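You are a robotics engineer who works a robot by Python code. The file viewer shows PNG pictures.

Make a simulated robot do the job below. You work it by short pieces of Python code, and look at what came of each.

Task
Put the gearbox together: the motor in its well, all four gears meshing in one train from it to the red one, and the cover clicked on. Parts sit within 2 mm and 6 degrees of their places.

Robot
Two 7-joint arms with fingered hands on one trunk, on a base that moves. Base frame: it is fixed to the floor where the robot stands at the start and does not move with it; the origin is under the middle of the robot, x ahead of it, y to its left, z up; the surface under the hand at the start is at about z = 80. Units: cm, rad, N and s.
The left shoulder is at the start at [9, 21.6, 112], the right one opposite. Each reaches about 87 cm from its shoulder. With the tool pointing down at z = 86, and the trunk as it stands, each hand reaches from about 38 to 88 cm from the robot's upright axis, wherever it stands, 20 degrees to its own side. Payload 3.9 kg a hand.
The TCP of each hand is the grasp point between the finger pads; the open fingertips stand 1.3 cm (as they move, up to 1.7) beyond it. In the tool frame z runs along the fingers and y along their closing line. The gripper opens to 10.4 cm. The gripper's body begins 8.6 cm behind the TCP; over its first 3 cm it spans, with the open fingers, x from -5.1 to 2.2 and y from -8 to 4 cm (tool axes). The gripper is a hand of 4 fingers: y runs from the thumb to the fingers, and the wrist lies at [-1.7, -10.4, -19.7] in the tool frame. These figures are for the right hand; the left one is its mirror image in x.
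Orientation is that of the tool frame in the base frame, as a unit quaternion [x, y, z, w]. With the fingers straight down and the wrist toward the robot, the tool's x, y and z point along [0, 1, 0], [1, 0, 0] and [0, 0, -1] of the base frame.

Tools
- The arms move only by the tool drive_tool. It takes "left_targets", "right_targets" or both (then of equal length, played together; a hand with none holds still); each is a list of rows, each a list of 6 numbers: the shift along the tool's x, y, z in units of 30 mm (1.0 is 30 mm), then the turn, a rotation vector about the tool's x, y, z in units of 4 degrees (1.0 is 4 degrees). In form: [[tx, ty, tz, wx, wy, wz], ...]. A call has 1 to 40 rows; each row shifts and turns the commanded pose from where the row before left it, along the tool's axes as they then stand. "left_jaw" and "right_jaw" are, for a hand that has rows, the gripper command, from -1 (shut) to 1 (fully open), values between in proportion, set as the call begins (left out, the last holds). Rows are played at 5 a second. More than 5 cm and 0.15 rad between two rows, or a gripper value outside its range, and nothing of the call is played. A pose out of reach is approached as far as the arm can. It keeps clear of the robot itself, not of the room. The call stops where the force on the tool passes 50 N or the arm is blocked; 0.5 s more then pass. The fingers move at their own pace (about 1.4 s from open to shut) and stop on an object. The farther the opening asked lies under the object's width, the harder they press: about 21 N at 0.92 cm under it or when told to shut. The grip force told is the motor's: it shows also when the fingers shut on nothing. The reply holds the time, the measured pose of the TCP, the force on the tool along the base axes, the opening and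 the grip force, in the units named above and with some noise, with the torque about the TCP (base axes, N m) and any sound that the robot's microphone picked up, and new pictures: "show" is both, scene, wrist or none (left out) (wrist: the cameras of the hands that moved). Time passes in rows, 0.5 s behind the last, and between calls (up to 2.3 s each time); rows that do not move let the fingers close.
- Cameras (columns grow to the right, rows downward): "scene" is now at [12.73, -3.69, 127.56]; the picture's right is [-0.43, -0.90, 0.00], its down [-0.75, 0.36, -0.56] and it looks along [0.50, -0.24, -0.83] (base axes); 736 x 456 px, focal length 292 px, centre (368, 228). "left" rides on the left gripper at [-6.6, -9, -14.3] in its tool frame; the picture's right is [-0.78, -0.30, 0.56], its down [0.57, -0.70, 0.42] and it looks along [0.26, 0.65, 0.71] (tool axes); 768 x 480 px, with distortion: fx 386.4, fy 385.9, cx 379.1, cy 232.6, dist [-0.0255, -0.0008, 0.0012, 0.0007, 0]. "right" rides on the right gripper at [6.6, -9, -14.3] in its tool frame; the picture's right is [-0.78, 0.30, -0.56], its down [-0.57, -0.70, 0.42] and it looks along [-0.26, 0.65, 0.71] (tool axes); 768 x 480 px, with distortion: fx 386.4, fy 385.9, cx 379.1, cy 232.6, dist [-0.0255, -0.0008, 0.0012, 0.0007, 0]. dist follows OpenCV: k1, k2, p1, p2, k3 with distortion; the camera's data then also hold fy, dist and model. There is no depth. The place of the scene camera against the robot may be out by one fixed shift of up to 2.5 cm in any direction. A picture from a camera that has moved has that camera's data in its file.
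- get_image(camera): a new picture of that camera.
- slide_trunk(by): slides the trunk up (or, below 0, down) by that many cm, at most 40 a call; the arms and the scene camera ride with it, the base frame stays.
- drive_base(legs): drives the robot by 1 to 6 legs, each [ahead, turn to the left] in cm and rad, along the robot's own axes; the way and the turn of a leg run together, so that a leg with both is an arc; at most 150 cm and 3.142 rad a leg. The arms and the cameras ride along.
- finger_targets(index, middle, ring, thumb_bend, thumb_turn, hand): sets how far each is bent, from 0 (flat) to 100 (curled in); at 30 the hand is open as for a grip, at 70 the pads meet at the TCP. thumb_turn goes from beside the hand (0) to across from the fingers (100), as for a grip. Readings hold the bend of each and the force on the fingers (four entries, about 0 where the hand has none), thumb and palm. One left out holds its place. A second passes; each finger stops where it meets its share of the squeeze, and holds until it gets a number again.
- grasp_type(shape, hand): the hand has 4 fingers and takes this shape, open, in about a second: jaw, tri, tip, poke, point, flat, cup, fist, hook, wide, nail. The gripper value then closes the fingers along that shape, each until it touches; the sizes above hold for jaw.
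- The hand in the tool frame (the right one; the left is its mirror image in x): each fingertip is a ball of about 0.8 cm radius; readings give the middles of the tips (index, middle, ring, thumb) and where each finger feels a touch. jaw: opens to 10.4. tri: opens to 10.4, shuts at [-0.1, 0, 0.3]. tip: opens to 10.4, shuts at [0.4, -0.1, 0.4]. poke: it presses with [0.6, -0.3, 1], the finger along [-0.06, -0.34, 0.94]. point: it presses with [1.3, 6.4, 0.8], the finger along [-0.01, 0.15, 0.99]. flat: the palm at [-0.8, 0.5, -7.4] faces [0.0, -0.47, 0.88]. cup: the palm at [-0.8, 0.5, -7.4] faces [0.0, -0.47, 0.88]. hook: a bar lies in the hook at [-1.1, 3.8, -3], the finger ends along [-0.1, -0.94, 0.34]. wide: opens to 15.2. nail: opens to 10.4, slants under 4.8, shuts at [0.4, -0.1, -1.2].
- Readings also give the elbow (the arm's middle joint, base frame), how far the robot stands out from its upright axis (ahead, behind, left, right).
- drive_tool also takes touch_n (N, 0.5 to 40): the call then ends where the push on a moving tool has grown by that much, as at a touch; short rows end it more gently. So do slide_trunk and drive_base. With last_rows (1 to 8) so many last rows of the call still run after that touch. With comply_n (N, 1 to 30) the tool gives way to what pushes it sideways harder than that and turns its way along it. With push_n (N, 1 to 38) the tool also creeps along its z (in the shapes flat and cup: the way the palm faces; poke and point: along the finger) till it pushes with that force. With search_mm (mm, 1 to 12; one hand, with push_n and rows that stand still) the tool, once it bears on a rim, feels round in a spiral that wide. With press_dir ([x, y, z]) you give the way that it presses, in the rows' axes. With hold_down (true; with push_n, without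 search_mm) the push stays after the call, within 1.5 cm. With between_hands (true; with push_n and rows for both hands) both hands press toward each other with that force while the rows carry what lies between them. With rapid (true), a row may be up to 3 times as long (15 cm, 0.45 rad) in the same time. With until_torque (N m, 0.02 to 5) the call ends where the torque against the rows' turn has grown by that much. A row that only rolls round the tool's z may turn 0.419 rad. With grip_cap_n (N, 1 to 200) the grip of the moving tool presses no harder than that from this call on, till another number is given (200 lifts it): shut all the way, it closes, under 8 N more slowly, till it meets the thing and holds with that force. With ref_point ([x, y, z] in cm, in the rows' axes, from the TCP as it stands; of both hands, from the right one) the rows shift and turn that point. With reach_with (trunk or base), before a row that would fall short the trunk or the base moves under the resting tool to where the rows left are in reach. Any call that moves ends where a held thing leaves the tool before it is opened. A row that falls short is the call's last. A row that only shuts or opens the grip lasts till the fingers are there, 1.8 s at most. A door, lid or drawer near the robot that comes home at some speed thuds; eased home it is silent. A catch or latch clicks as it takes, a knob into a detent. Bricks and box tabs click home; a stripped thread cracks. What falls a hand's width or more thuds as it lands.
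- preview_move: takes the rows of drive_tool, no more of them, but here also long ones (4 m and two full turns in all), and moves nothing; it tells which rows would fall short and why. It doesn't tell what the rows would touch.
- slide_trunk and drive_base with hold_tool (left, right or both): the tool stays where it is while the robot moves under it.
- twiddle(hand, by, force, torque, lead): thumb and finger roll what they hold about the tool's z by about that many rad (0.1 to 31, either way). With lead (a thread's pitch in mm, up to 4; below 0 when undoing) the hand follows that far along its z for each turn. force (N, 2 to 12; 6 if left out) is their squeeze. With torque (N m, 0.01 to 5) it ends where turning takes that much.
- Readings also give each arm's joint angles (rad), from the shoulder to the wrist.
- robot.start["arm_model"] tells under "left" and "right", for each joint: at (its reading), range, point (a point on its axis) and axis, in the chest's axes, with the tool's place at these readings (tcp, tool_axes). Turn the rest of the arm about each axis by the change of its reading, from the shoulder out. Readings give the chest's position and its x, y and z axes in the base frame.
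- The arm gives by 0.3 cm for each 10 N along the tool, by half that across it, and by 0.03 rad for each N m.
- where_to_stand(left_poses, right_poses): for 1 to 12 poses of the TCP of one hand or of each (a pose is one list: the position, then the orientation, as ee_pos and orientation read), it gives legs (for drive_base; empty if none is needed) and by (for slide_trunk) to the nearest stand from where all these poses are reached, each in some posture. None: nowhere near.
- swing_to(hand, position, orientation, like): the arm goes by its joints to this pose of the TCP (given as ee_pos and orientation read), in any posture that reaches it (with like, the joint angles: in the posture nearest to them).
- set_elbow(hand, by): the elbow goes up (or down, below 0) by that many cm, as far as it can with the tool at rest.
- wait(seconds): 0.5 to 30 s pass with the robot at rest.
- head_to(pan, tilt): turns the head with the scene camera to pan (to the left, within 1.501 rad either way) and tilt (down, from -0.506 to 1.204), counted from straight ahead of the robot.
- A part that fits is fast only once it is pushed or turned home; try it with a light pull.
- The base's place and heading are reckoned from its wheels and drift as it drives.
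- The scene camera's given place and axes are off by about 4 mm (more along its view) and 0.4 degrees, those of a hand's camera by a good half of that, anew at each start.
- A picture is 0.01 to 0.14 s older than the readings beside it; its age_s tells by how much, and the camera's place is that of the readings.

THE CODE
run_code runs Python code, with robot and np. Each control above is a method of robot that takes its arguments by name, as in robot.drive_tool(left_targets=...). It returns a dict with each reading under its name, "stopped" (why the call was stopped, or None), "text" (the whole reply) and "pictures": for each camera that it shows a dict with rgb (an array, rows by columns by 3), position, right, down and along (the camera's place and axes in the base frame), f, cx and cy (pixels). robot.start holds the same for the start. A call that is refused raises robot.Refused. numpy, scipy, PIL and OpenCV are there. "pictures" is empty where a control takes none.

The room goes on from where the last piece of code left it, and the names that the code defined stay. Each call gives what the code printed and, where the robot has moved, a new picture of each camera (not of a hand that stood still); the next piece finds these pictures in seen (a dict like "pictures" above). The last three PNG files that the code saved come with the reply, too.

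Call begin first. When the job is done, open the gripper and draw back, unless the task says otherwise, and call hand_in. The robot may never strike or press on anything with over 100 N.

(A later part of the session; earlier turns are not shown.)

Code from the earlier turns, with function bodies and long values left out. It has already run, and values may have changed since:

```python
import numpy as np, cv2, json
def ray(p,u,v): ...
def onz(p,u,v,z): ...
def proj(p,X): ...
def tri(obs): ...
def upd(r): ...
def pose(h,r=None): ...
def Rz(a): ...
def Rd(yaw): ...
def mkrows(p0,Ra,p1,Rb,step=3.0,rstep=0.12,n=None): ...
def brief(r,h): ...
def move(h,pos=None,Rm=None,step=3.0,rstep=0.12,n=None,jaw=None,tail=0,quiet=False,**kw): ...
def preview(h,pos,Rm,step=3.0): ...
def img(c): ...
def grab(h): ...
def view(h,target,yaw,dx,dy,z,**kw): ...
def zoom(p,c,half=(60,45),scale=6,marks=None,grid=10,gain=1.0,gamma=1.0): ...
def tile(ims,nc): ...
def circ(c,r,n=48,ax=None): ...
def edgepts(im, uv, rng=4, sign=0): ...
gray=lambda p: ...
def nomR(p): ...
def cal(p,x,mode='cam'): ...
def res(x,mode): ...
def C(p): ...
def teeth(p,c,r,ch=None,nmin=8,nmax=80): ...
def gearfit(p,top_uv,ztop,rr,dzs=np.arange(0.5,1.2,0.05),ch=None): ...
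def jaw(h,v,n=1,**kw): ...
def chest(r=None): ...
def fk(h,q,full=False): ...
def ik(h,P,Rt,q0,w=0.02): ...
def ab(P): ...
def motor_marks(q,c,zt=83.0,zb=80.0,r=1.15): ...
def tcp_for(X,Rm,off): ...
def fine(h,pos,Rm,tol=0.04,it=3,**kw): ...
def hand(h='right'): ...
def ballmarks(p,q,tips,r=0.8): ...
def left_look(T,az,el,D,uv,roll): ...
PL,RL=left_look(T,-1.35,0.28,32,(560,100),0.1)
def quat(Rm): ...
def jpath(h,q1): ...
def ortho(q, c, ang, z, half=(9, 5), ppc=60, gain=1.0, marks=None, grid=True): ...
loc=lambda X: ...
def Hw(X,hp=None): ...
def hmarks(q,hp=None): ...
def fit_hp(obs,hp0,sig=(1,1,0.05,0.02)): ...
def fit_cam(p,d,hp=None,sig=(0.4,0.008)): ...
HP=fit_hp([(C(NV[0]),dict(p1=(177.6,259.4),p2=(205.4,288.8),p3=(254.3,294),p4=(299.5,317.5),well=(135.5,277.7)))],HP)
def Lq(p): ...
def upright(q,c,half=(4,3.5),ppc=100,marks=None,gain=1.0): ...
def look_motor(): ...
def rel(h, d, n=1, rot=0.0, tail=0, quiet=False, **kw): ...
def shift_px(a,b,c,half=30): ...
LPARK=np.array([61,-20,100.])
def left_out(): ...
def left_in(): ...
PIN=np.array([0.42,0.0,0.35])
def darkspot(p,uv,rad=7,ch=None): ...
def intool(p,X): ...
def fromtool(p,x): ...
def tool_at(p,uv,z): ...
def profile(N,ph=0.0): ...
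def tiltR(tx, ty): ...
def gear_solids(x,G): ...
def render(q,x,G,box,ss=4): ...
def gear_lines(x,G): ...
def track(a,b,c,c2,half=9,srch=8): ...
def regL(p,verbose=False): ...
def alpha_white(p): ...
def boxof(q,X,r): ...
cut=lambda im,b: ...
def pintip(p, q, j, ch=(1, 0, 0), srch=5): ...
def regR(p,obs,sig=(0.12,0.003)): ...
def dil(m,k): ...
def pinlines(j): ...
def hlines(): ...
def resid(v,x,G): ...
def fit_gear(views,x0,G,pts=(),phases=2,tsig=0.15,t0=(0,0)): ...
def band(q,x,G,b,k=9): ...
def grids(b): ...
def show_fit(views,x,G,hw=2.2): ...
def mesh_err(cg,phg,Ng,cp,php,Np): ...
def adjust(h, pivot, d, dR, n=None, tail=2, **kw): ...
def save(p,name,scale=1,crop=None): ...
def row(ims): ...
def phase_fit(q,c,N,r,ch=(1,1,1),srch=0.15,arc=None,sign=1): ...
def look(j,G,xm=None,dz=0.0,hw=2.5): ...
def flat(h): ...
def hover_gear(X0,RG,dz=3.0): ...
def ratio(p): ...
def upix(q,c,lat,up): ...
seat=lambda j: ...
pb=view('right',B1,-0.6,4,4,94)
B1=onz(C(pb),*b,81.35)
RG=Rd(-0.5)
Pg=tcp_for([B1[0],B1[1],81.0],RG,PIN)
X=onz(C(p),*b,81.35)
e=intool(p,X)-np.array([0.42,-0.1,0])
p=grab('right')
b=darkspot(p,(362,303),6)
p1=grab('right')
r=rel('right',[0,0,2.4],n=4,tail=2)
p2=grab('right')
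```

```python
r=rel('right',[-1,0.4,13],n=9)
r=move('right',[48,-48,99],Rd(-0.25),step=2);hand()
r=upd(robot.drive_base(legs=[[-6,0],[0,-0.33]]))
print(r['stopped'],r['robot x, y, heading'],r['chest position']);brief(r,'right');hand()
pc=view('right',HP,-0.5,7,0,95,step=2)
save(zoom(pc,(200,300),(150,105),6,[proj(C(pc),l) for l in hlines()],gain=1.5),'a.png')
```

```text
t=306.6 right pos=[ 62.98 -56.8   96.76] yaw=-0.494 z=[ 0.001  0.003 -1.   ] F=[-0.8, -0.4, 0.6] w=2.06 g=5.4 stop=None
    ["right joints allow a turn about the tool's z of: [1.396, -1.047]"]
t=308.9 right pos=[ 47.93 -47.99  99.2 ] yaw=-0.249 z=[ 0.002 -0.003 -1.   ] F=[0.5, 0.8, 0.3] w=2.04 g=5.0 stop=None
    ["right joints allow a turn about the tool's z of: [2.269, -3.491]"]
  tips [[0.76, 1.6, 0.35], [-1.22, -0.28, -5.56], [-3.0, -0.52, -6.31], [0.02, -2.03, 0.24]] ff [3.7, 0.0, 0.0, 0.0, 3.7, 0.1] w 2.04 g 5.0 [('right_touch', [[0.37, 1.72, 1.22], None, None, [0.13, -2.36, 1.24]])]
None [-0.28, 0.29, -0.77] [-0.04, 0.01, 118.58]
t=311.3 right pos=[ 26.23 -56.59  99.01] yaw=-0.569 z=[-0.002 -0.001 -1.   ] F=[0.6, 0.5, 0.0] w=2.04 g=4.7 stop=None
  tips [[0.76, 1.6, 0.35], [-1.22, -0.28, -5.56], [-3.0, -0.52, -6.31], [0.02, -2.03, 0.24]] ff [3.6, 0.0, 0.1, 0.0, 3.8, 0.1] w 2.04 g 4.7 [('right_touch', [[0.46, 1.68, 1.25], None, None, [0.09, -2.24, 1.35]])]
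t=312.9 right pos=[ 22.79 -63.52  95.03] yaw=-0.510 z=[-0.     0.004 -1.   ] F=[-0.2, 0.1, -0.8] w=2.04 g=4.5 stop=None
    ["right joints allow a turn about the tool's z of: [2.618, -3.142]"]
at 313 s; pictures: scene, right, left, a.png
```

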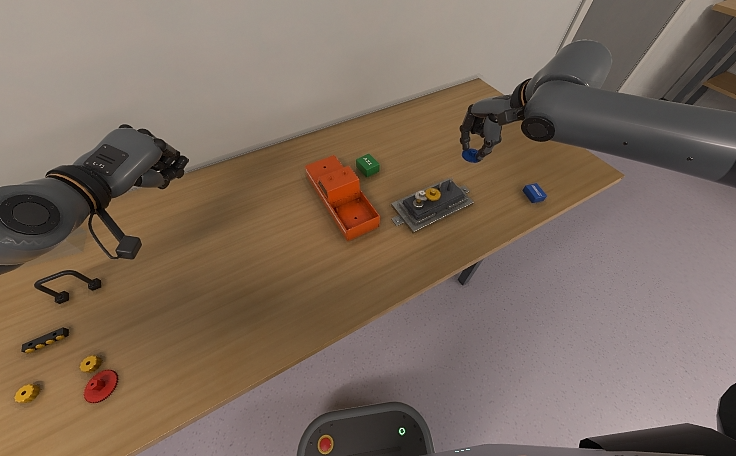

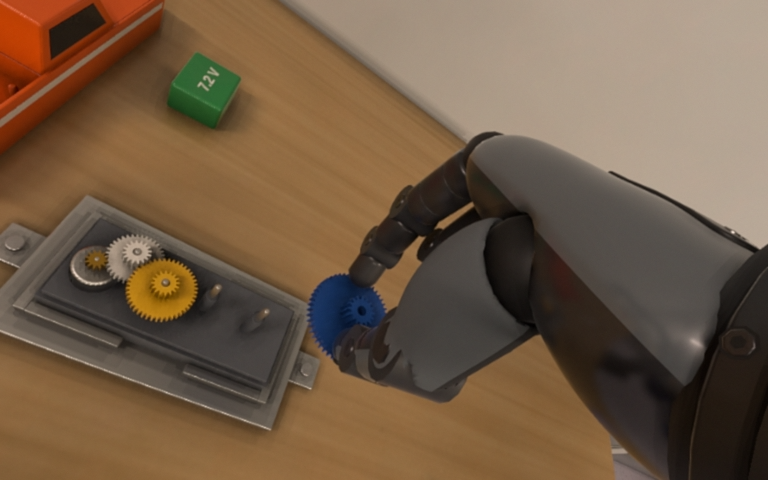

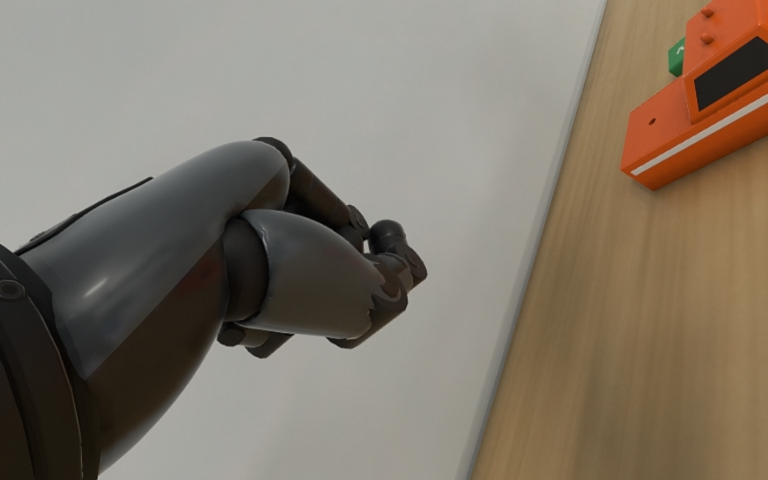

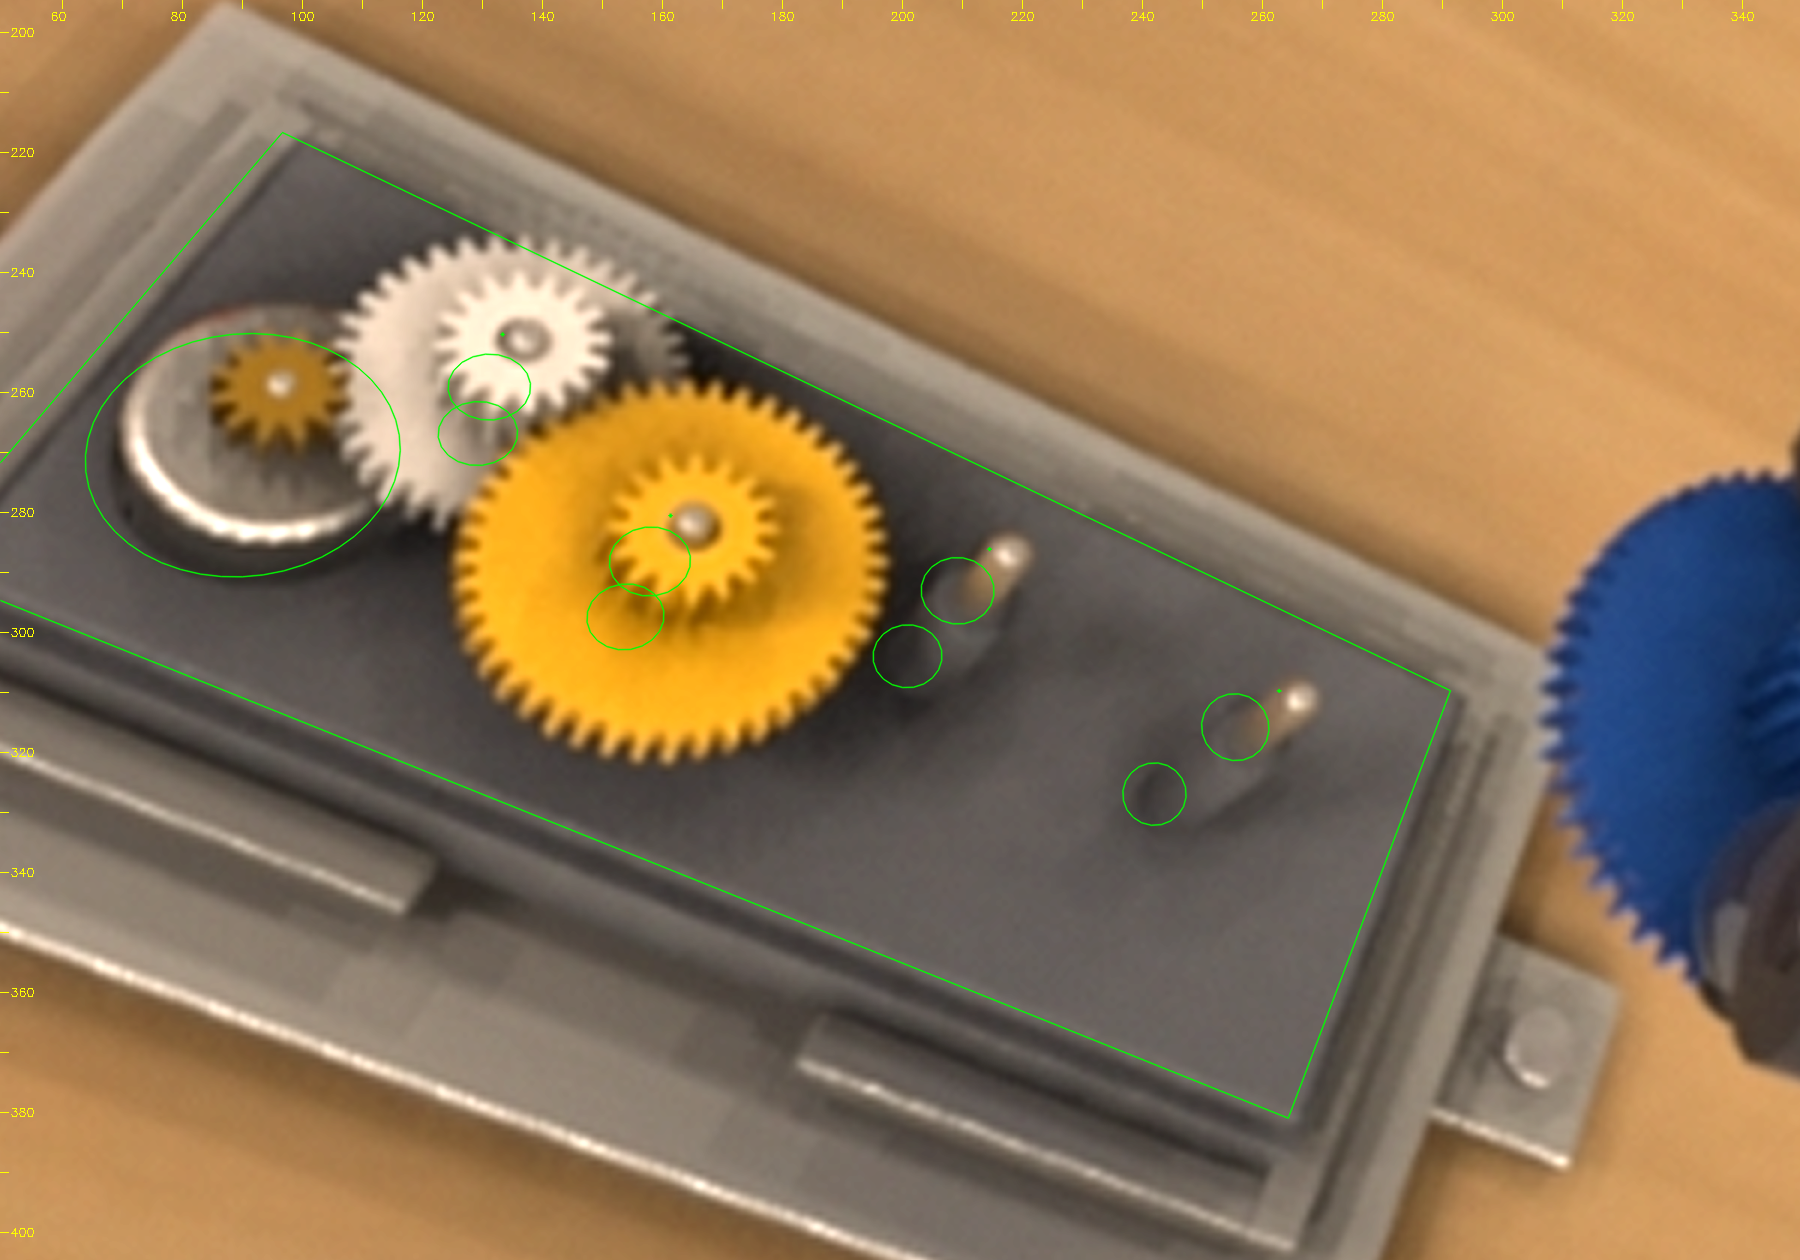

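```python
HP=fit_hp([(C(pc),dict(p1c=(136.8,251.3),p2=(165.2,282.3),p3=(217.5,287.2),p4=(265.9,311.5)))],HP)
a,phY,cY=phase_fit(C(pc),seat(2)+[0,0,1.3],16,0.64,(1,1,0),srch=0.075);print(a,phY,cY,seat(2))
GB=dict(N=52,h1=0.4,h=1.3,hub=lambda x:profile(16,x[5]))
bB=darkspot(p2,(361.3,310.4),6,(0,0.5,1));print(bB)
# in-hand pose from the silhouette against the wood
q2=C(p2);x=np.r_[fromtool(p2,tool_at(p2,bB,0.22))-[0,0,1.3],0,0,0]
br=boxof(q2,x[:3]+[0,0,.5],56);U,V=grids(br);im=p2['rgb'].astype(float);I=cut(im[...,0]-im[...,2],br)
Ar=np.clip((68-I)/(68+45),0,1);Wr=band(q2,x,GB,br,7)&(((U<346)&(V<352))|((U>372)&(V>288)&(V<308)))
x=fit_gear([(q2,Ar,Wr,br)],x,GB,[(q2,1.3,bB,2)],phases=3,tsig=0.02)
GOFF=intool(p2,x[:3]);phB_tool=np.degrees(x[5]-np.arctan2(p2['tool'][1][1,1],p2['tool'][1][0,1]));print(GOFF,phB_tool)
save(zoom(p2,(345,315),(50,50),9,[proj(q2,l) for l in gear_lines(x,GB)],gain=1.5),'b.png')
e=mesh_err(Hw('p3'),phB_tool+np.degrees(-0.5),52,Hw('p2'),phY,16);print(e)
RI=Rd(-0.5-np.radians(e))
r=move('right',tcp_for(Hw('p3')+[0,0,5.5],RI,GOFF),RI,step=2)
left_in()
r=move('right',tcp_for(Hw('p3')+[0,0,0.9],RI,GOFF),RI,step=1,touch_n=2,tail=2);hand()
x2=np.r_[Hw('p3')+[0,0,0.9],0,0,np.radians(phB_tool-e)-0.5]
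pr,pl,ql=look(3,GB,x2,0.8,3)
```

```text
hp [ 26.164 -57.468  83.228  -1.955] rms 0.27
37.755827664978845 5.031841590116324 [ 26.255 -55.889  86.288] [ 26.28  -55.864  84.988]
[361.128 310.868]
gear cost 6.3 pos [ 63.736 -56.679  82.325] tilt deg [-0.768  1.032] phase -0.1
[ 0.254 -0.301  1.555] 28.176405688453478
-2.991735431591537
t=313.9 right pos=[ 26.44 -58.83  93.8 ] yaw=-0.439 z=[ 0.    -0.004 -1.   ] F=[0.0, 0.7, 0.1] w=2.04 g=5.1 stop=None
    ["right joints allow a turn about the tool's z of: [2.443, -3.316]"]
t=320.1 left pos=[ 34.08 -36.21  91.46] yaw=-1.444 z=[ 0.5   -0.433 -0.75 ] F=[0.5, 0.0, -0.2] w=0.0 g=0.1 stop=None
    ["left joints allow a turn about the tool's z of: [1.745, -1.745]"]
[0.787, 0.792, -1.491, 2.157, -0.52, -1.255, 1.29] [46.79, 8.14, 103.57]
t=322.6 right pos=[ 26.02 -58.9   89.19] yaw=-0.449 z=[ 0.002 -0.003 -1.   ] F=[-0.6, 0.4, 0.8] w=2.04 g=5.3 stop=None
    ["right joints allow a turn about the tool's z of: [2.443, -3.316]"]
  tips [[0.76, 1.6, 0.35], [-1.22, -0.28, -5.56], [-3.0, -0.52, -6.31], [0.02, -2.03, 0.24]] ff [3.7, 0.0, 0.0, 0.0, 3.6, 0.0] w 2.04 g 5.3 [('right_touch', [[0.41, 1.84, 1.17], None, None, [0.13, -2.31, 1.29]])]
regL n 6 rms 0.08
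at 323 s; pictures: scene, right, left, b.png, a.png
```

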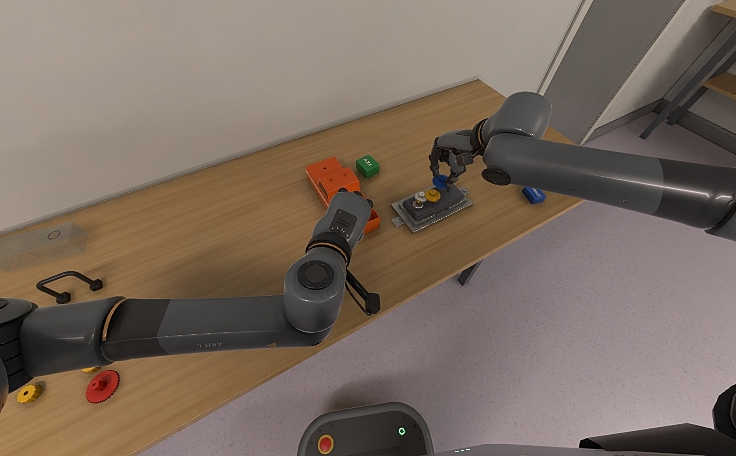

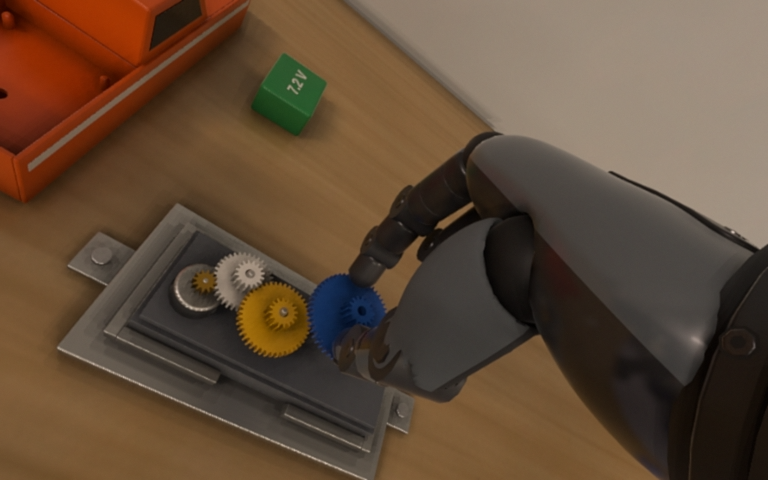

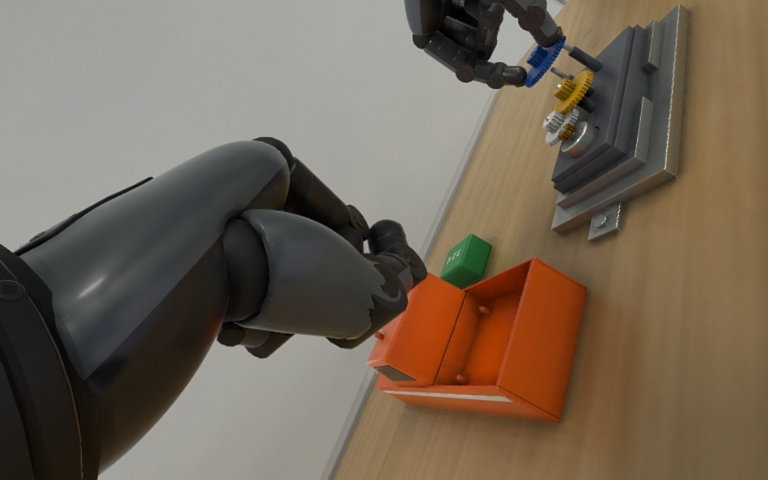

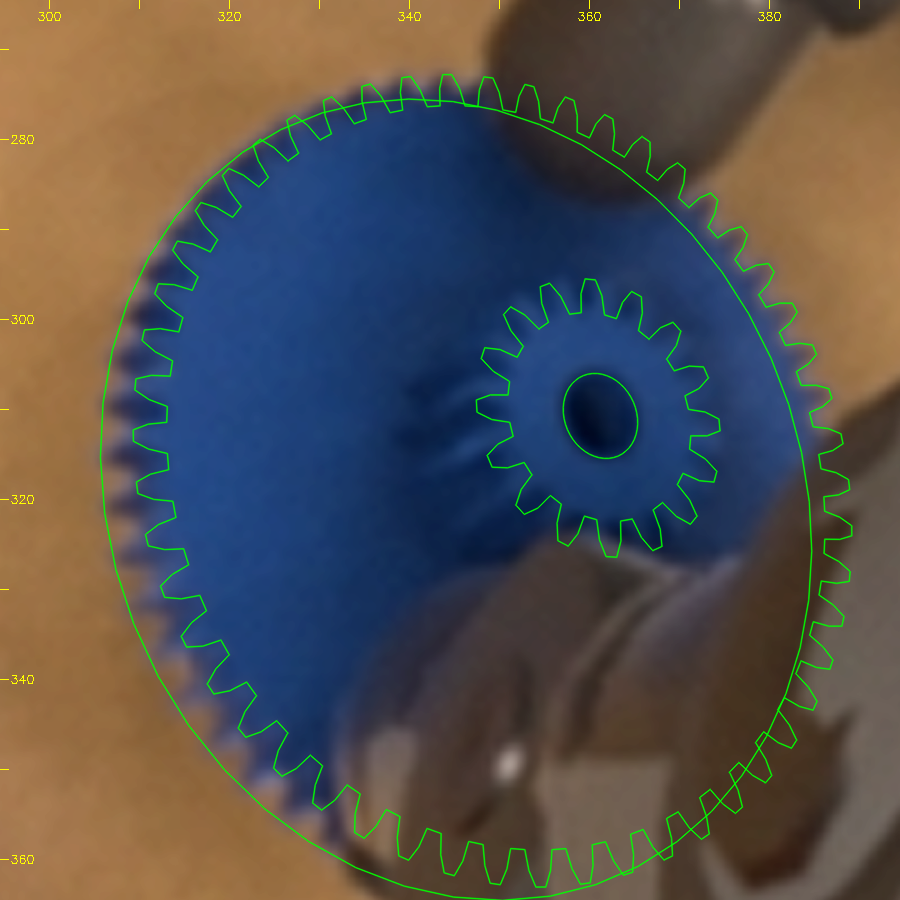

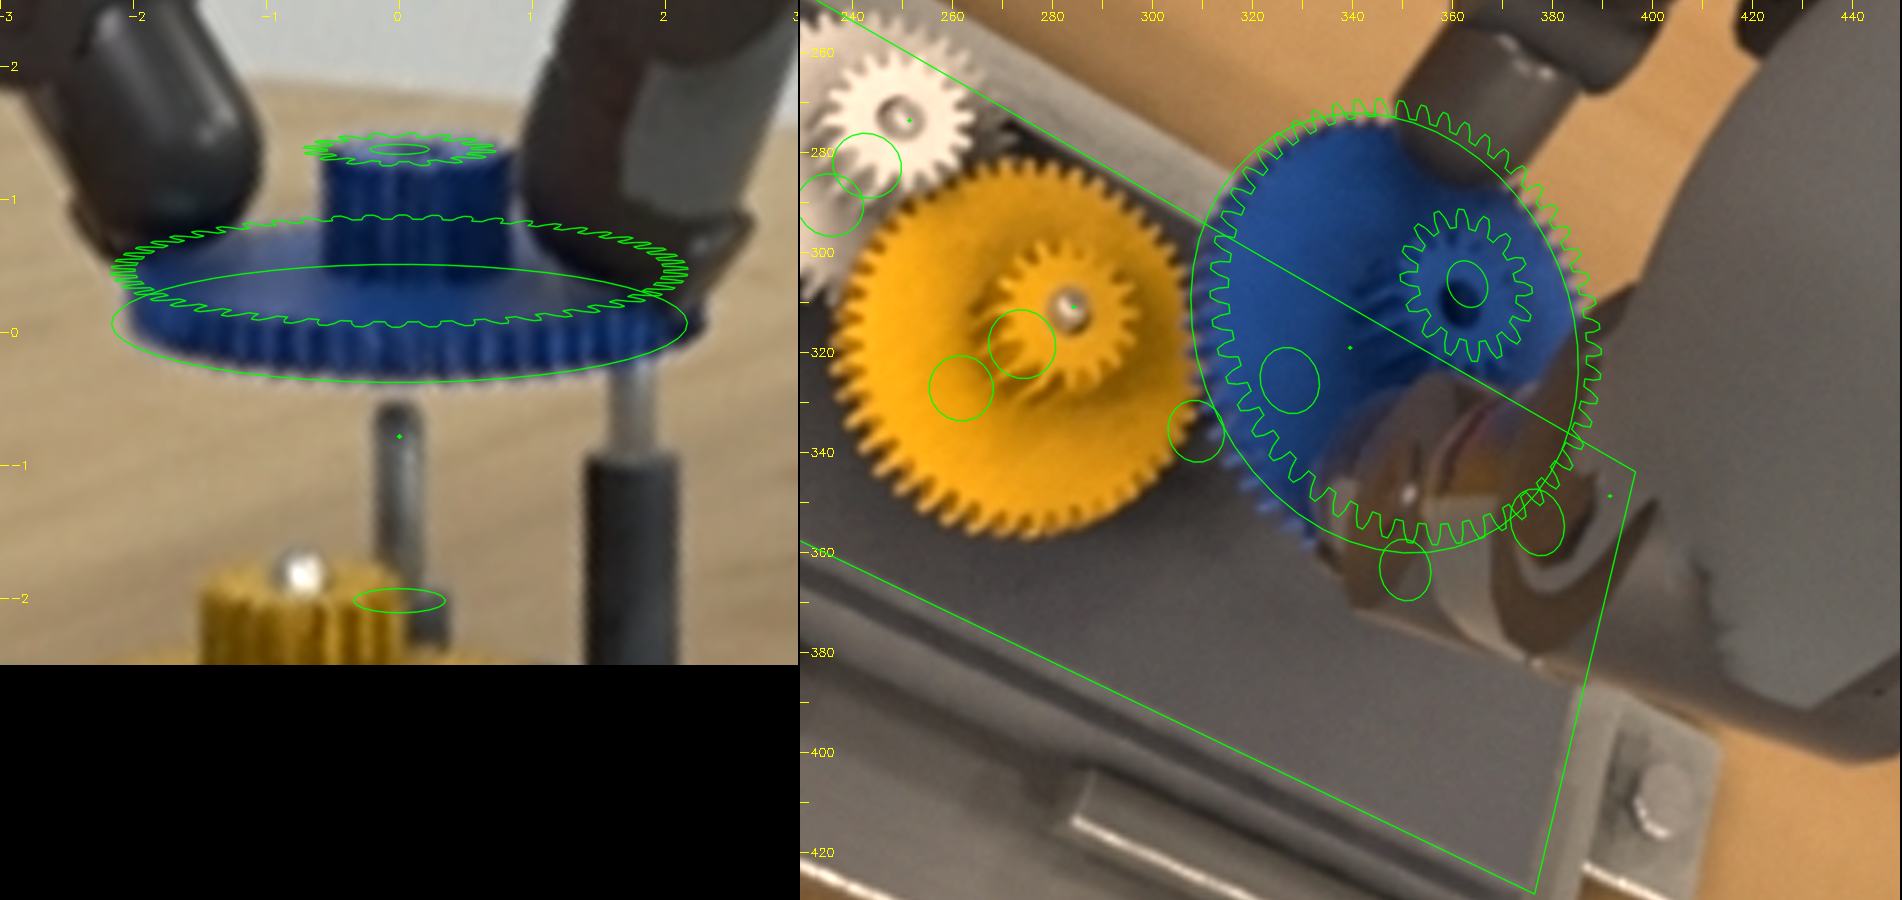

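```python
qr=regR(pr,[('p1c',(249.7,273.0)),('p2',(283.6,311.6))])
X,e_=tri([(qr,*darkspot(pr,bB,6,(0,0.5,1))),(ql,*upix(ql,Hw('p3')+[0,0,0.8],0.14,1.38))]);xg=X-[0,0,1.3];print(xg-Hw('p3'),e_)
tgt=Hw('p3')+[0,0,0.42]
r=adjust('right',xg,tgt-xg,np.eye(3),touch_n=2)
x2[:3]=tgt
pr,pl,ql=look(3,GB,x2,0.3,2.5)
```

```text
regR rms 0.36 shift [ 0.055 -0.069 -0.078] [-0.     0.001  0.   ]
[-0.172  0.078  0.912] [0.018118573478044797, 0.018118573478038386]
t=323.4 right pos=[ 26.33 -59.1   88.78] yaw=-0.449 z=[ 0.002 -0.003 -1.   ] F=[-0.1, -0.7, -0.9] w=2.04 g=5.2 stop=None
    ["right joints allow a turn about the tool's z of: [2.443, -3.316]"]
regL n 7 rms 0.14
at 323 s; pictures: scene, right, a.png
```

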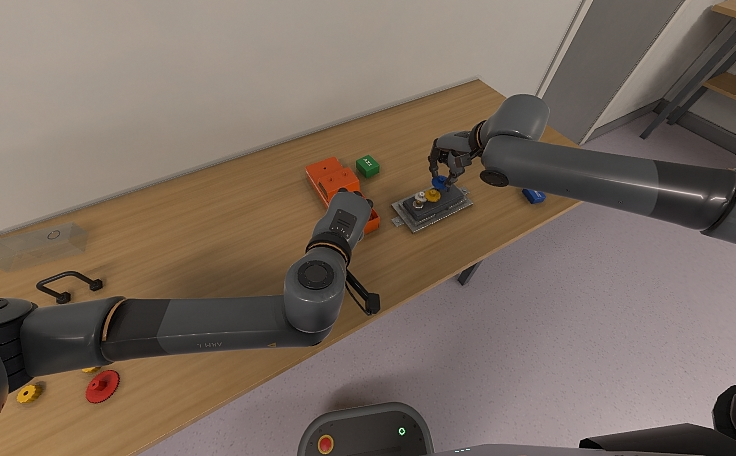

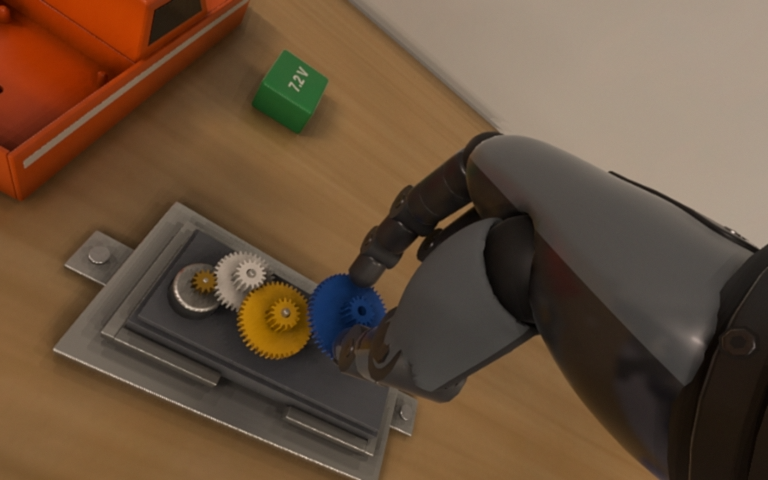

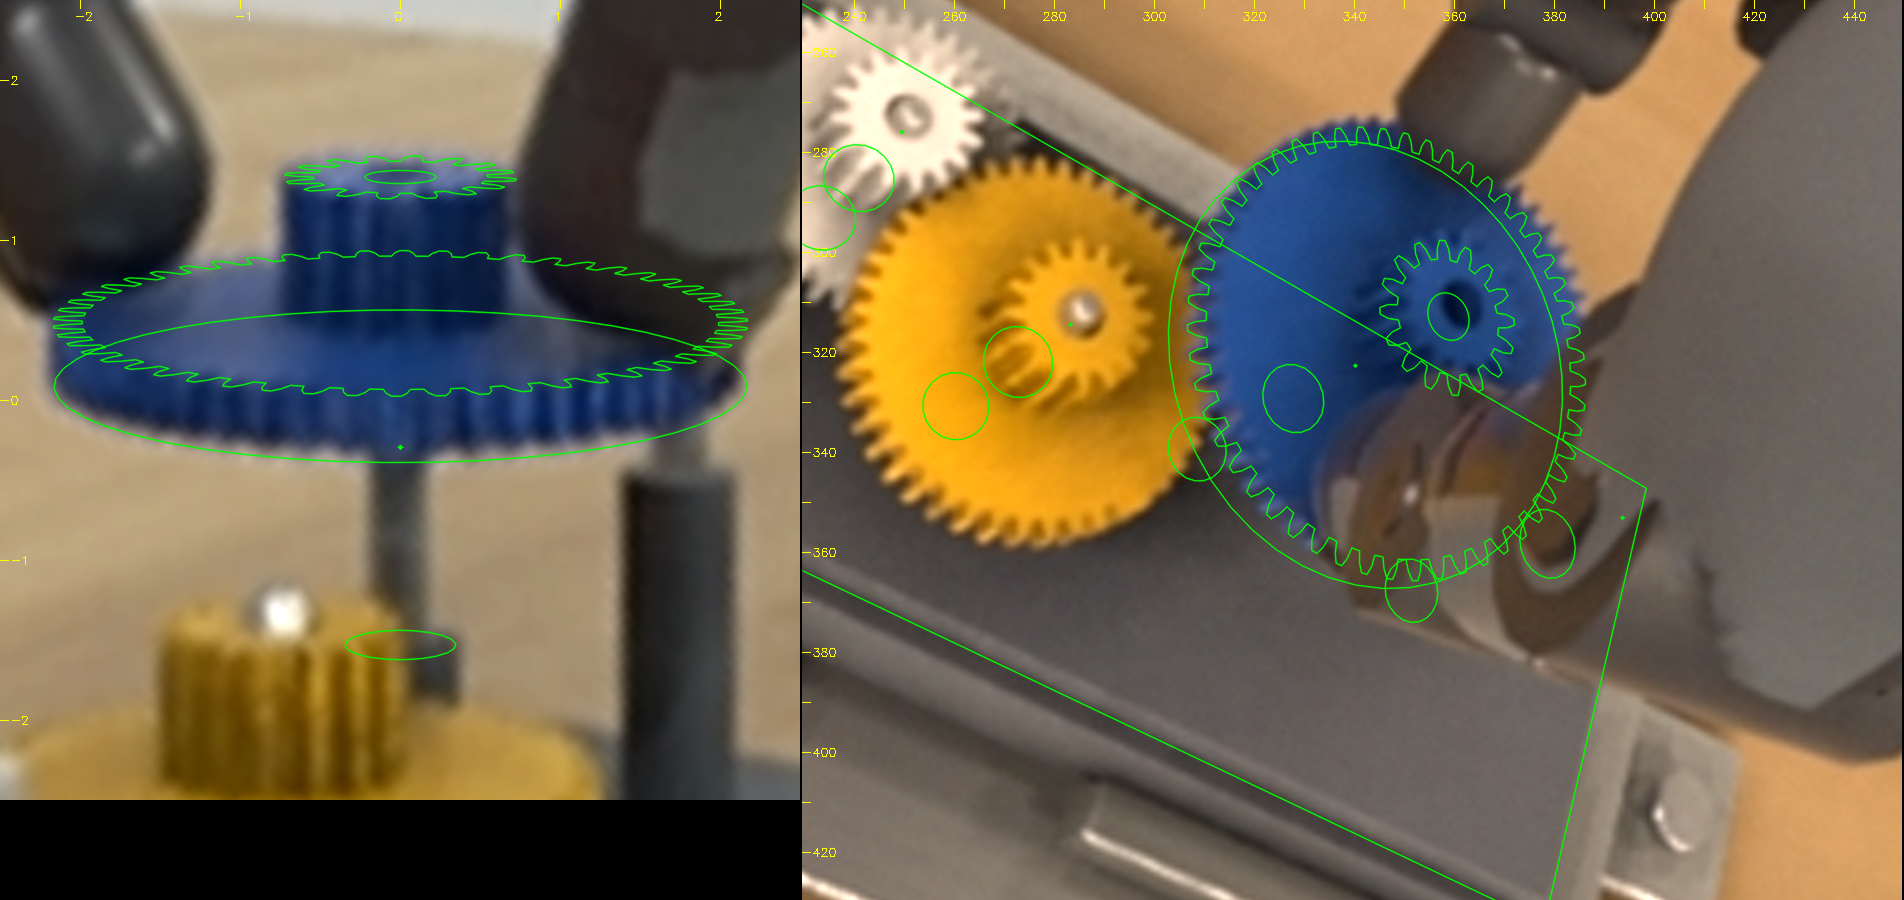

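```python
r=rel('right',[-0.02,0,-0.9],n=9,touch_n=2,tail=2);hand()
if not r['stopped']:
    r=rel('right',[0,0,-1.05],n=11,touch_n=2,tail=2);hand()
x2[:3]=seat(3)
pr,pl,ql=look(3,GB,x2,-0.8,2.8)
```

```text
t=325.8 right pos=[ 26.3  -59.1   87.97] yaw=-0.449 z=[ 0.002 -0.003 -1.   ] F=[0.4, 0.4, 0.0] w=2.02 g=4.9 stop=None
    ["right joints allow a turn about the tool's z of: [2.443, -3.316]"]
  tips [[0.76, 1.6, 0.35], [-1.22, -0.28, -5.56], [-3.0, -0.52, -6.31], [0.02, -2.03, 0.24]] ff [3.3, 0.0, 0.0, 0.0, 3.3, 0.0] w 2.02 g 4.9 [('right_touch', [[0.35, 1.68, 1.2], None, None, [0.16, -2.31, 1.3]])]
t=328.5 right pos=[ 26.32 -59.01  87.08] yaw=-0.449 z=[ 0.002 -0.003 -1.   ] F=[0.2, -0.1, 1.0] w=2.01 g=5.0 stop=stopped in row 11 (right hand): the force on the tool changed by as much as was asked; the commanded pose now lies on the row's line, as far along as the tool got
    ["right joints allow a turn about the tool's z of: [2.443, -3.316]", "stopped in row 11 (right hand): the force on the tool changed by as much as was asked; the commanded pose now lies on the row's line, as far along as the tool got"]
  tips [[0.76, 1.6, 0.35], [-1.22, -0.28, -5.56], [-3.0, -0.52, -6.31], [0.02, -2.03, 0.24]] ff [3.9, 0.0, 0.0, 0.1, 4.4, 0.1] w 2.01 g 5.0 [('right_touch', [[0.36, 1.75, 1.22], None, None, [0.12, -2.13, 1.22]])]
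regL n 6 rms 0.1
at 329 s; pictures: scene, right, a.png
```

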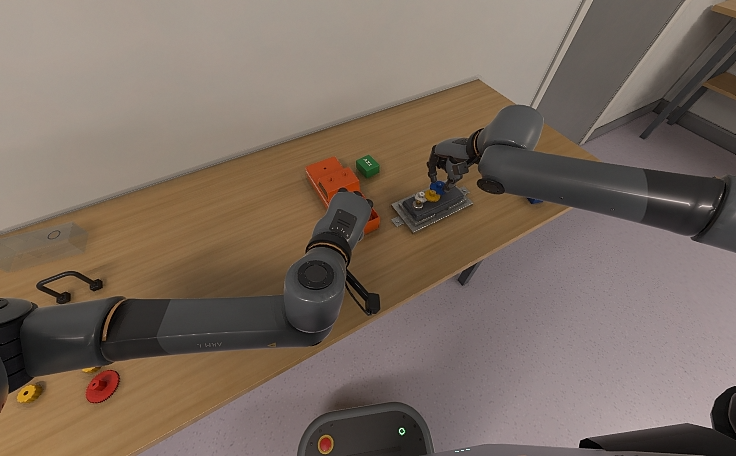

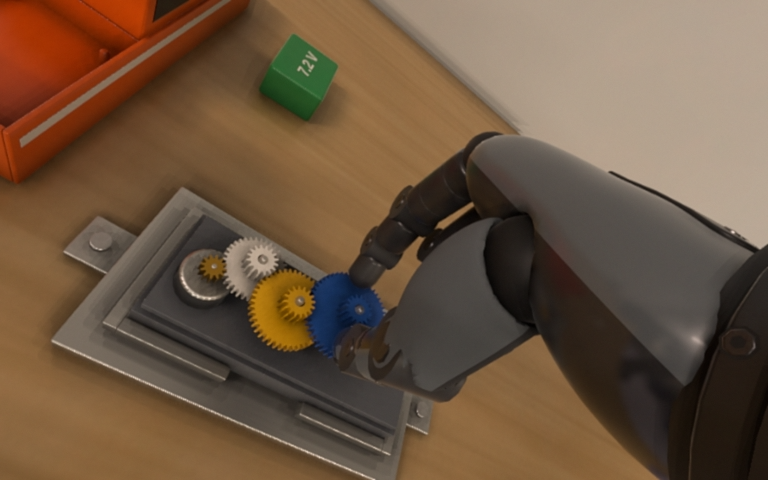

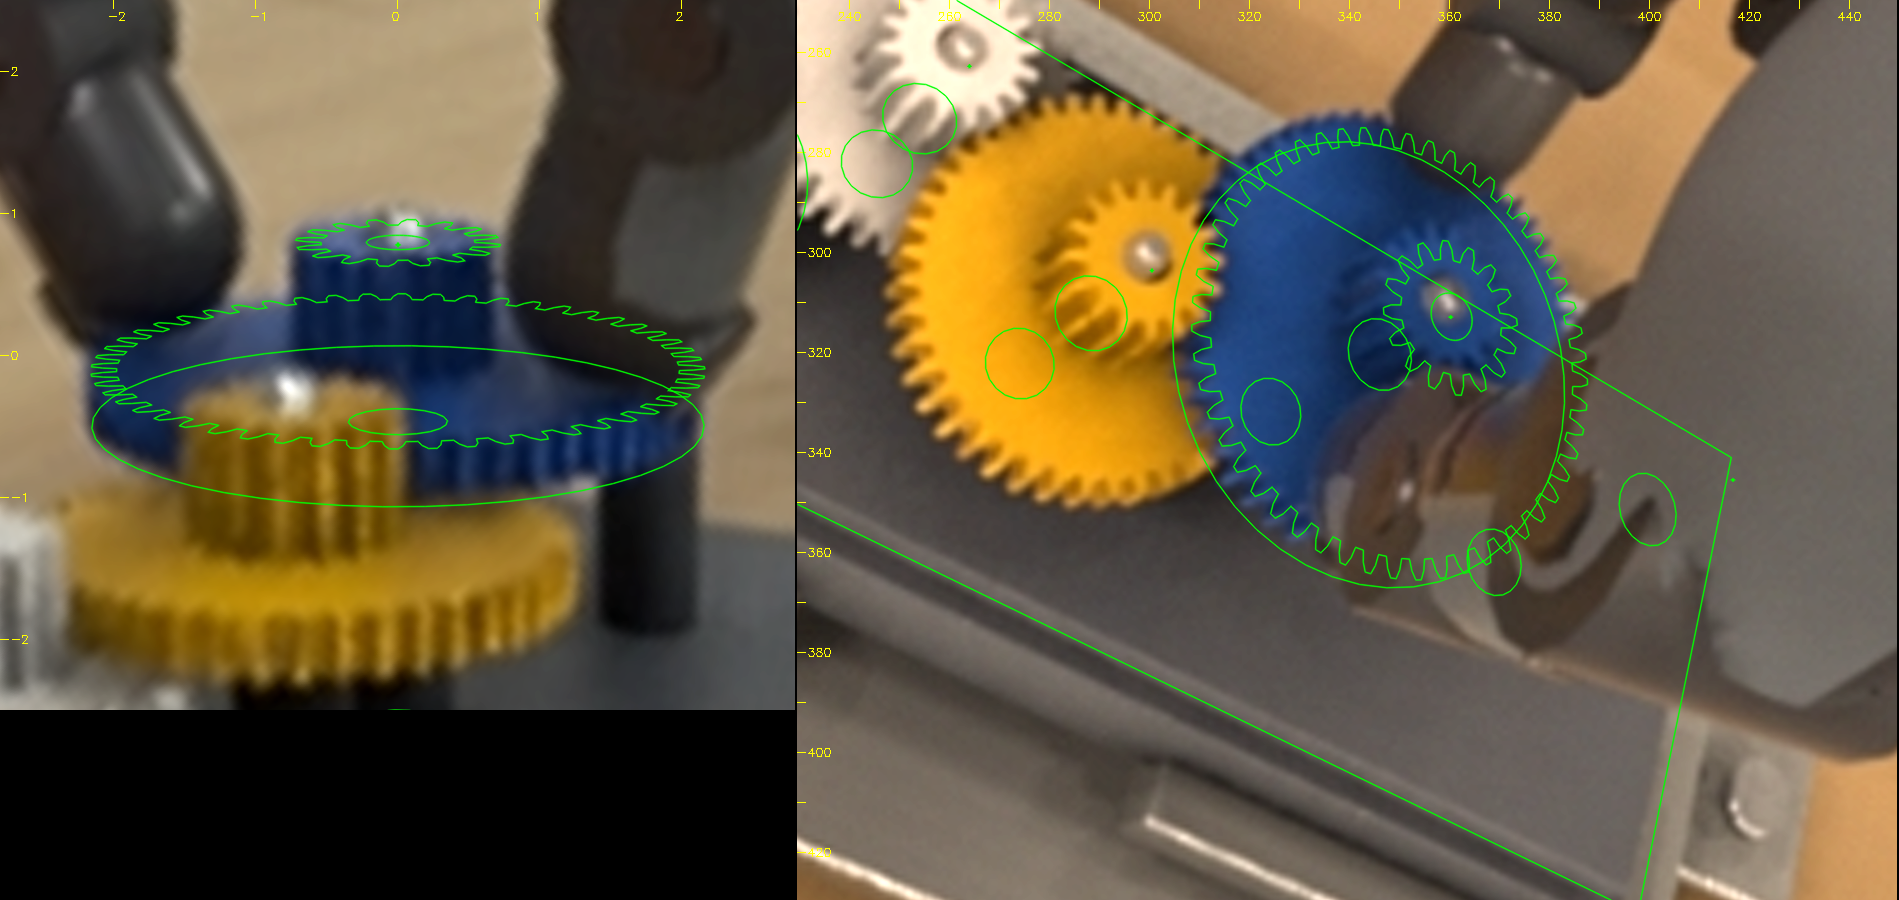

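```python
r=jaw('right',-0.42,2);brief(r,'right');hand()
r=rel('right',[0,0,5],n=6,tail=2)
pr,pl,ql=look(3,GB,x2,-0.8,2.8)
r=move('right',[27,-50,102],Rd(-0.7))
left_out()
r=move('left',LPARK+[-3,0,10],RL)
r=upd(robot.drive_base(legs=[[0,0.95]]))
print(r['stopped'],r['robot x, y, heading']);brief(r,'right')
```

```text
t=329.8 right pos=[ 26.33 -59.03  87.05] yaw=-0.449 z=[ 0.002 -0.003 -1.   ] F=[0.0, 0.0, 0.4] w=3.11 g=0.1 stop=None
    ["right joints allow a turn about the tool's z of: [2.443, -3.316]"]
  tips [[0.95, 2.18, 0.45], [-1.1, -0.41, -4.58], [-3.02, -0.75, -5.39], [-0.06, -2.44, 0.29]] ff [0.0, 0.0, 0.1, 0.0, 0.0, 0.0] w 3.11 g 0.1 []
t=331.5 right pos=[ 26.26 -58.95  92.01] yaw=-0.448 z=[-0.005  0.004 -1.   ] F=[0.4, 0.3, 0.9] w=3.05 g=0.1 stop=None
    ["right joints allow a turn about the tool's z of: [2.443, -3.316]"]
regL n 8 rms 0.11 
t=333.0 right pos=[ 27.27 -50.05 101.98] yaw=-0.700 z=[ 0.004 -0.014 -1.   ] F=[0.2, 0.0, 0.9] w=3.05 g=0.0 stop=None
    ["right joints allow a turn about the tool's z of: [1.92, -4.014]"]
t=336.7 left pos=[ 61.21 -20.17 100.04] yaw=-1.446 z=[ 0.499 -0.436 -0.749] F=[-0.9, 0.0, 0.5] w=0.0 g=0.0 stop=None
    ["left joints allow a turn about the tool's z of: [0.0, -2.269]"]
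[0.419, 1.782, -0.867, 2.066, -0.918, -0.29, 2.15] [43.5, 28.32, 122.66]
t=338.0 left pos=[ 57.9  -19.98 109.96] yaw=-1.435 z=[ 0.503 -0.429 -0.75 ] F=[-0.5, -1.1, 1.1] w=0.0 g=0.1 stop=None
    ["left joints allow a turn about the tool's z of: [0.175, -2.094]"]
None [-0.3, 0.28, 0.143]
t=340.9 right pos=[ 56.39  -8.91 101.96] yaw=0.214 z=[ 0.007 -0.003 -1.   ] F=[0.1, 0.4, 0.1] w=3.05 g=0.0 stop=None
at 341 s; pictures: scene, right, left, a.png
```

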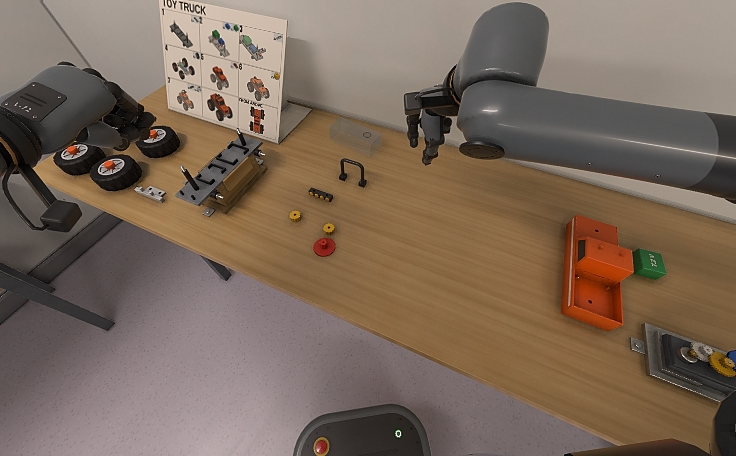

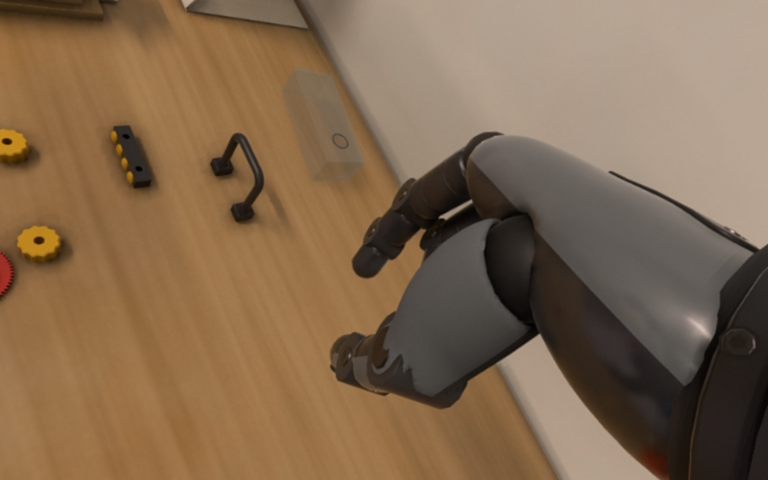

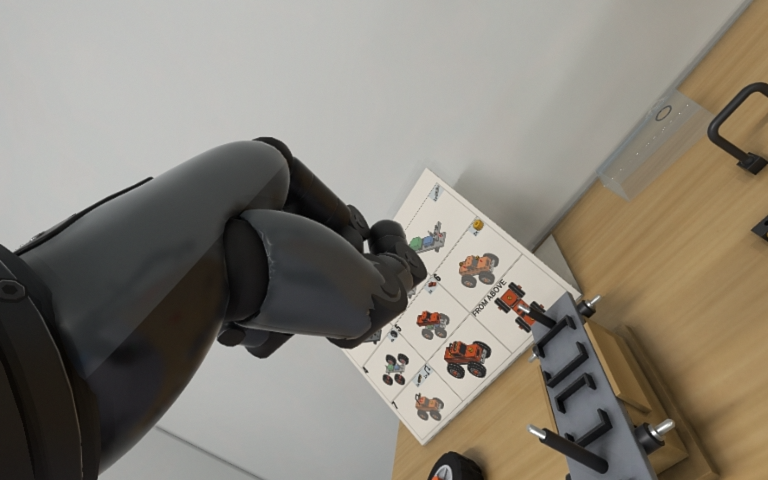

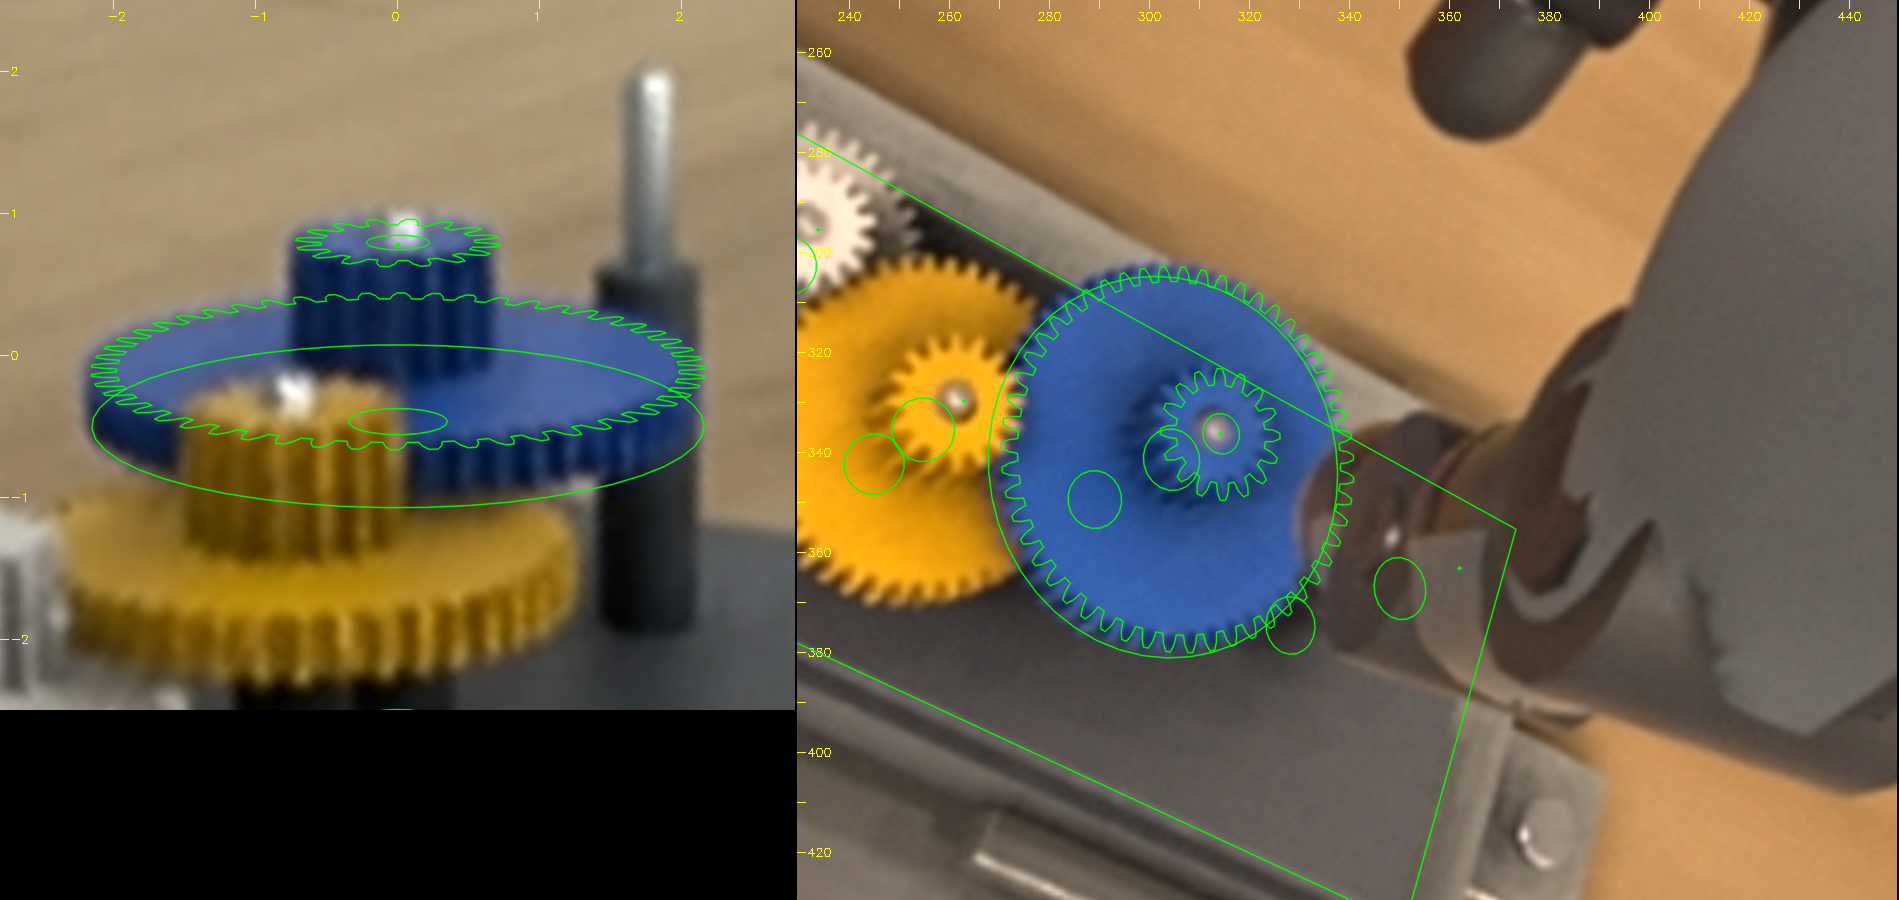

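```python
pa=grab('right');nut2=onz(C(pa),39,241,81.4);print(nut2)
R1=nut2+[-4.9,0.5,0]
RV=[view('right',R1,0.5,5,1,91)]
RV.append(view('right',R1,-0.3,1,7,90))
save(row([zoom(p,proj(C(p),R1-[0,0,0.5]),(75,65),6) for p in RV]),'a.png')
```

```text
[53.998  9.13  81.4  ]
t=343.0 right pos=[50.61  4.66 91.05] yaw=0.500 z=[-0.003 -0.001 -1.   ] F=[-0.6, -0.1, 0.4] w=3.05 g=0.2 stop=None
    ["right joints allow a turn about the tool's z of: [1.745, -4.014]"]
t=345.1 right pos=[42.11 10.86 89.86] yaw=-0.301 z=[ 0.005  0.004 -1.   ] F=[-0.4, 0.8, 0.4] w=3.05 g=0.1 stop=None
    ["right joints allow a turn about the tool's z of: [0.698, -5.061]"]
at 345 s; pictures: scene, right, a.png
```

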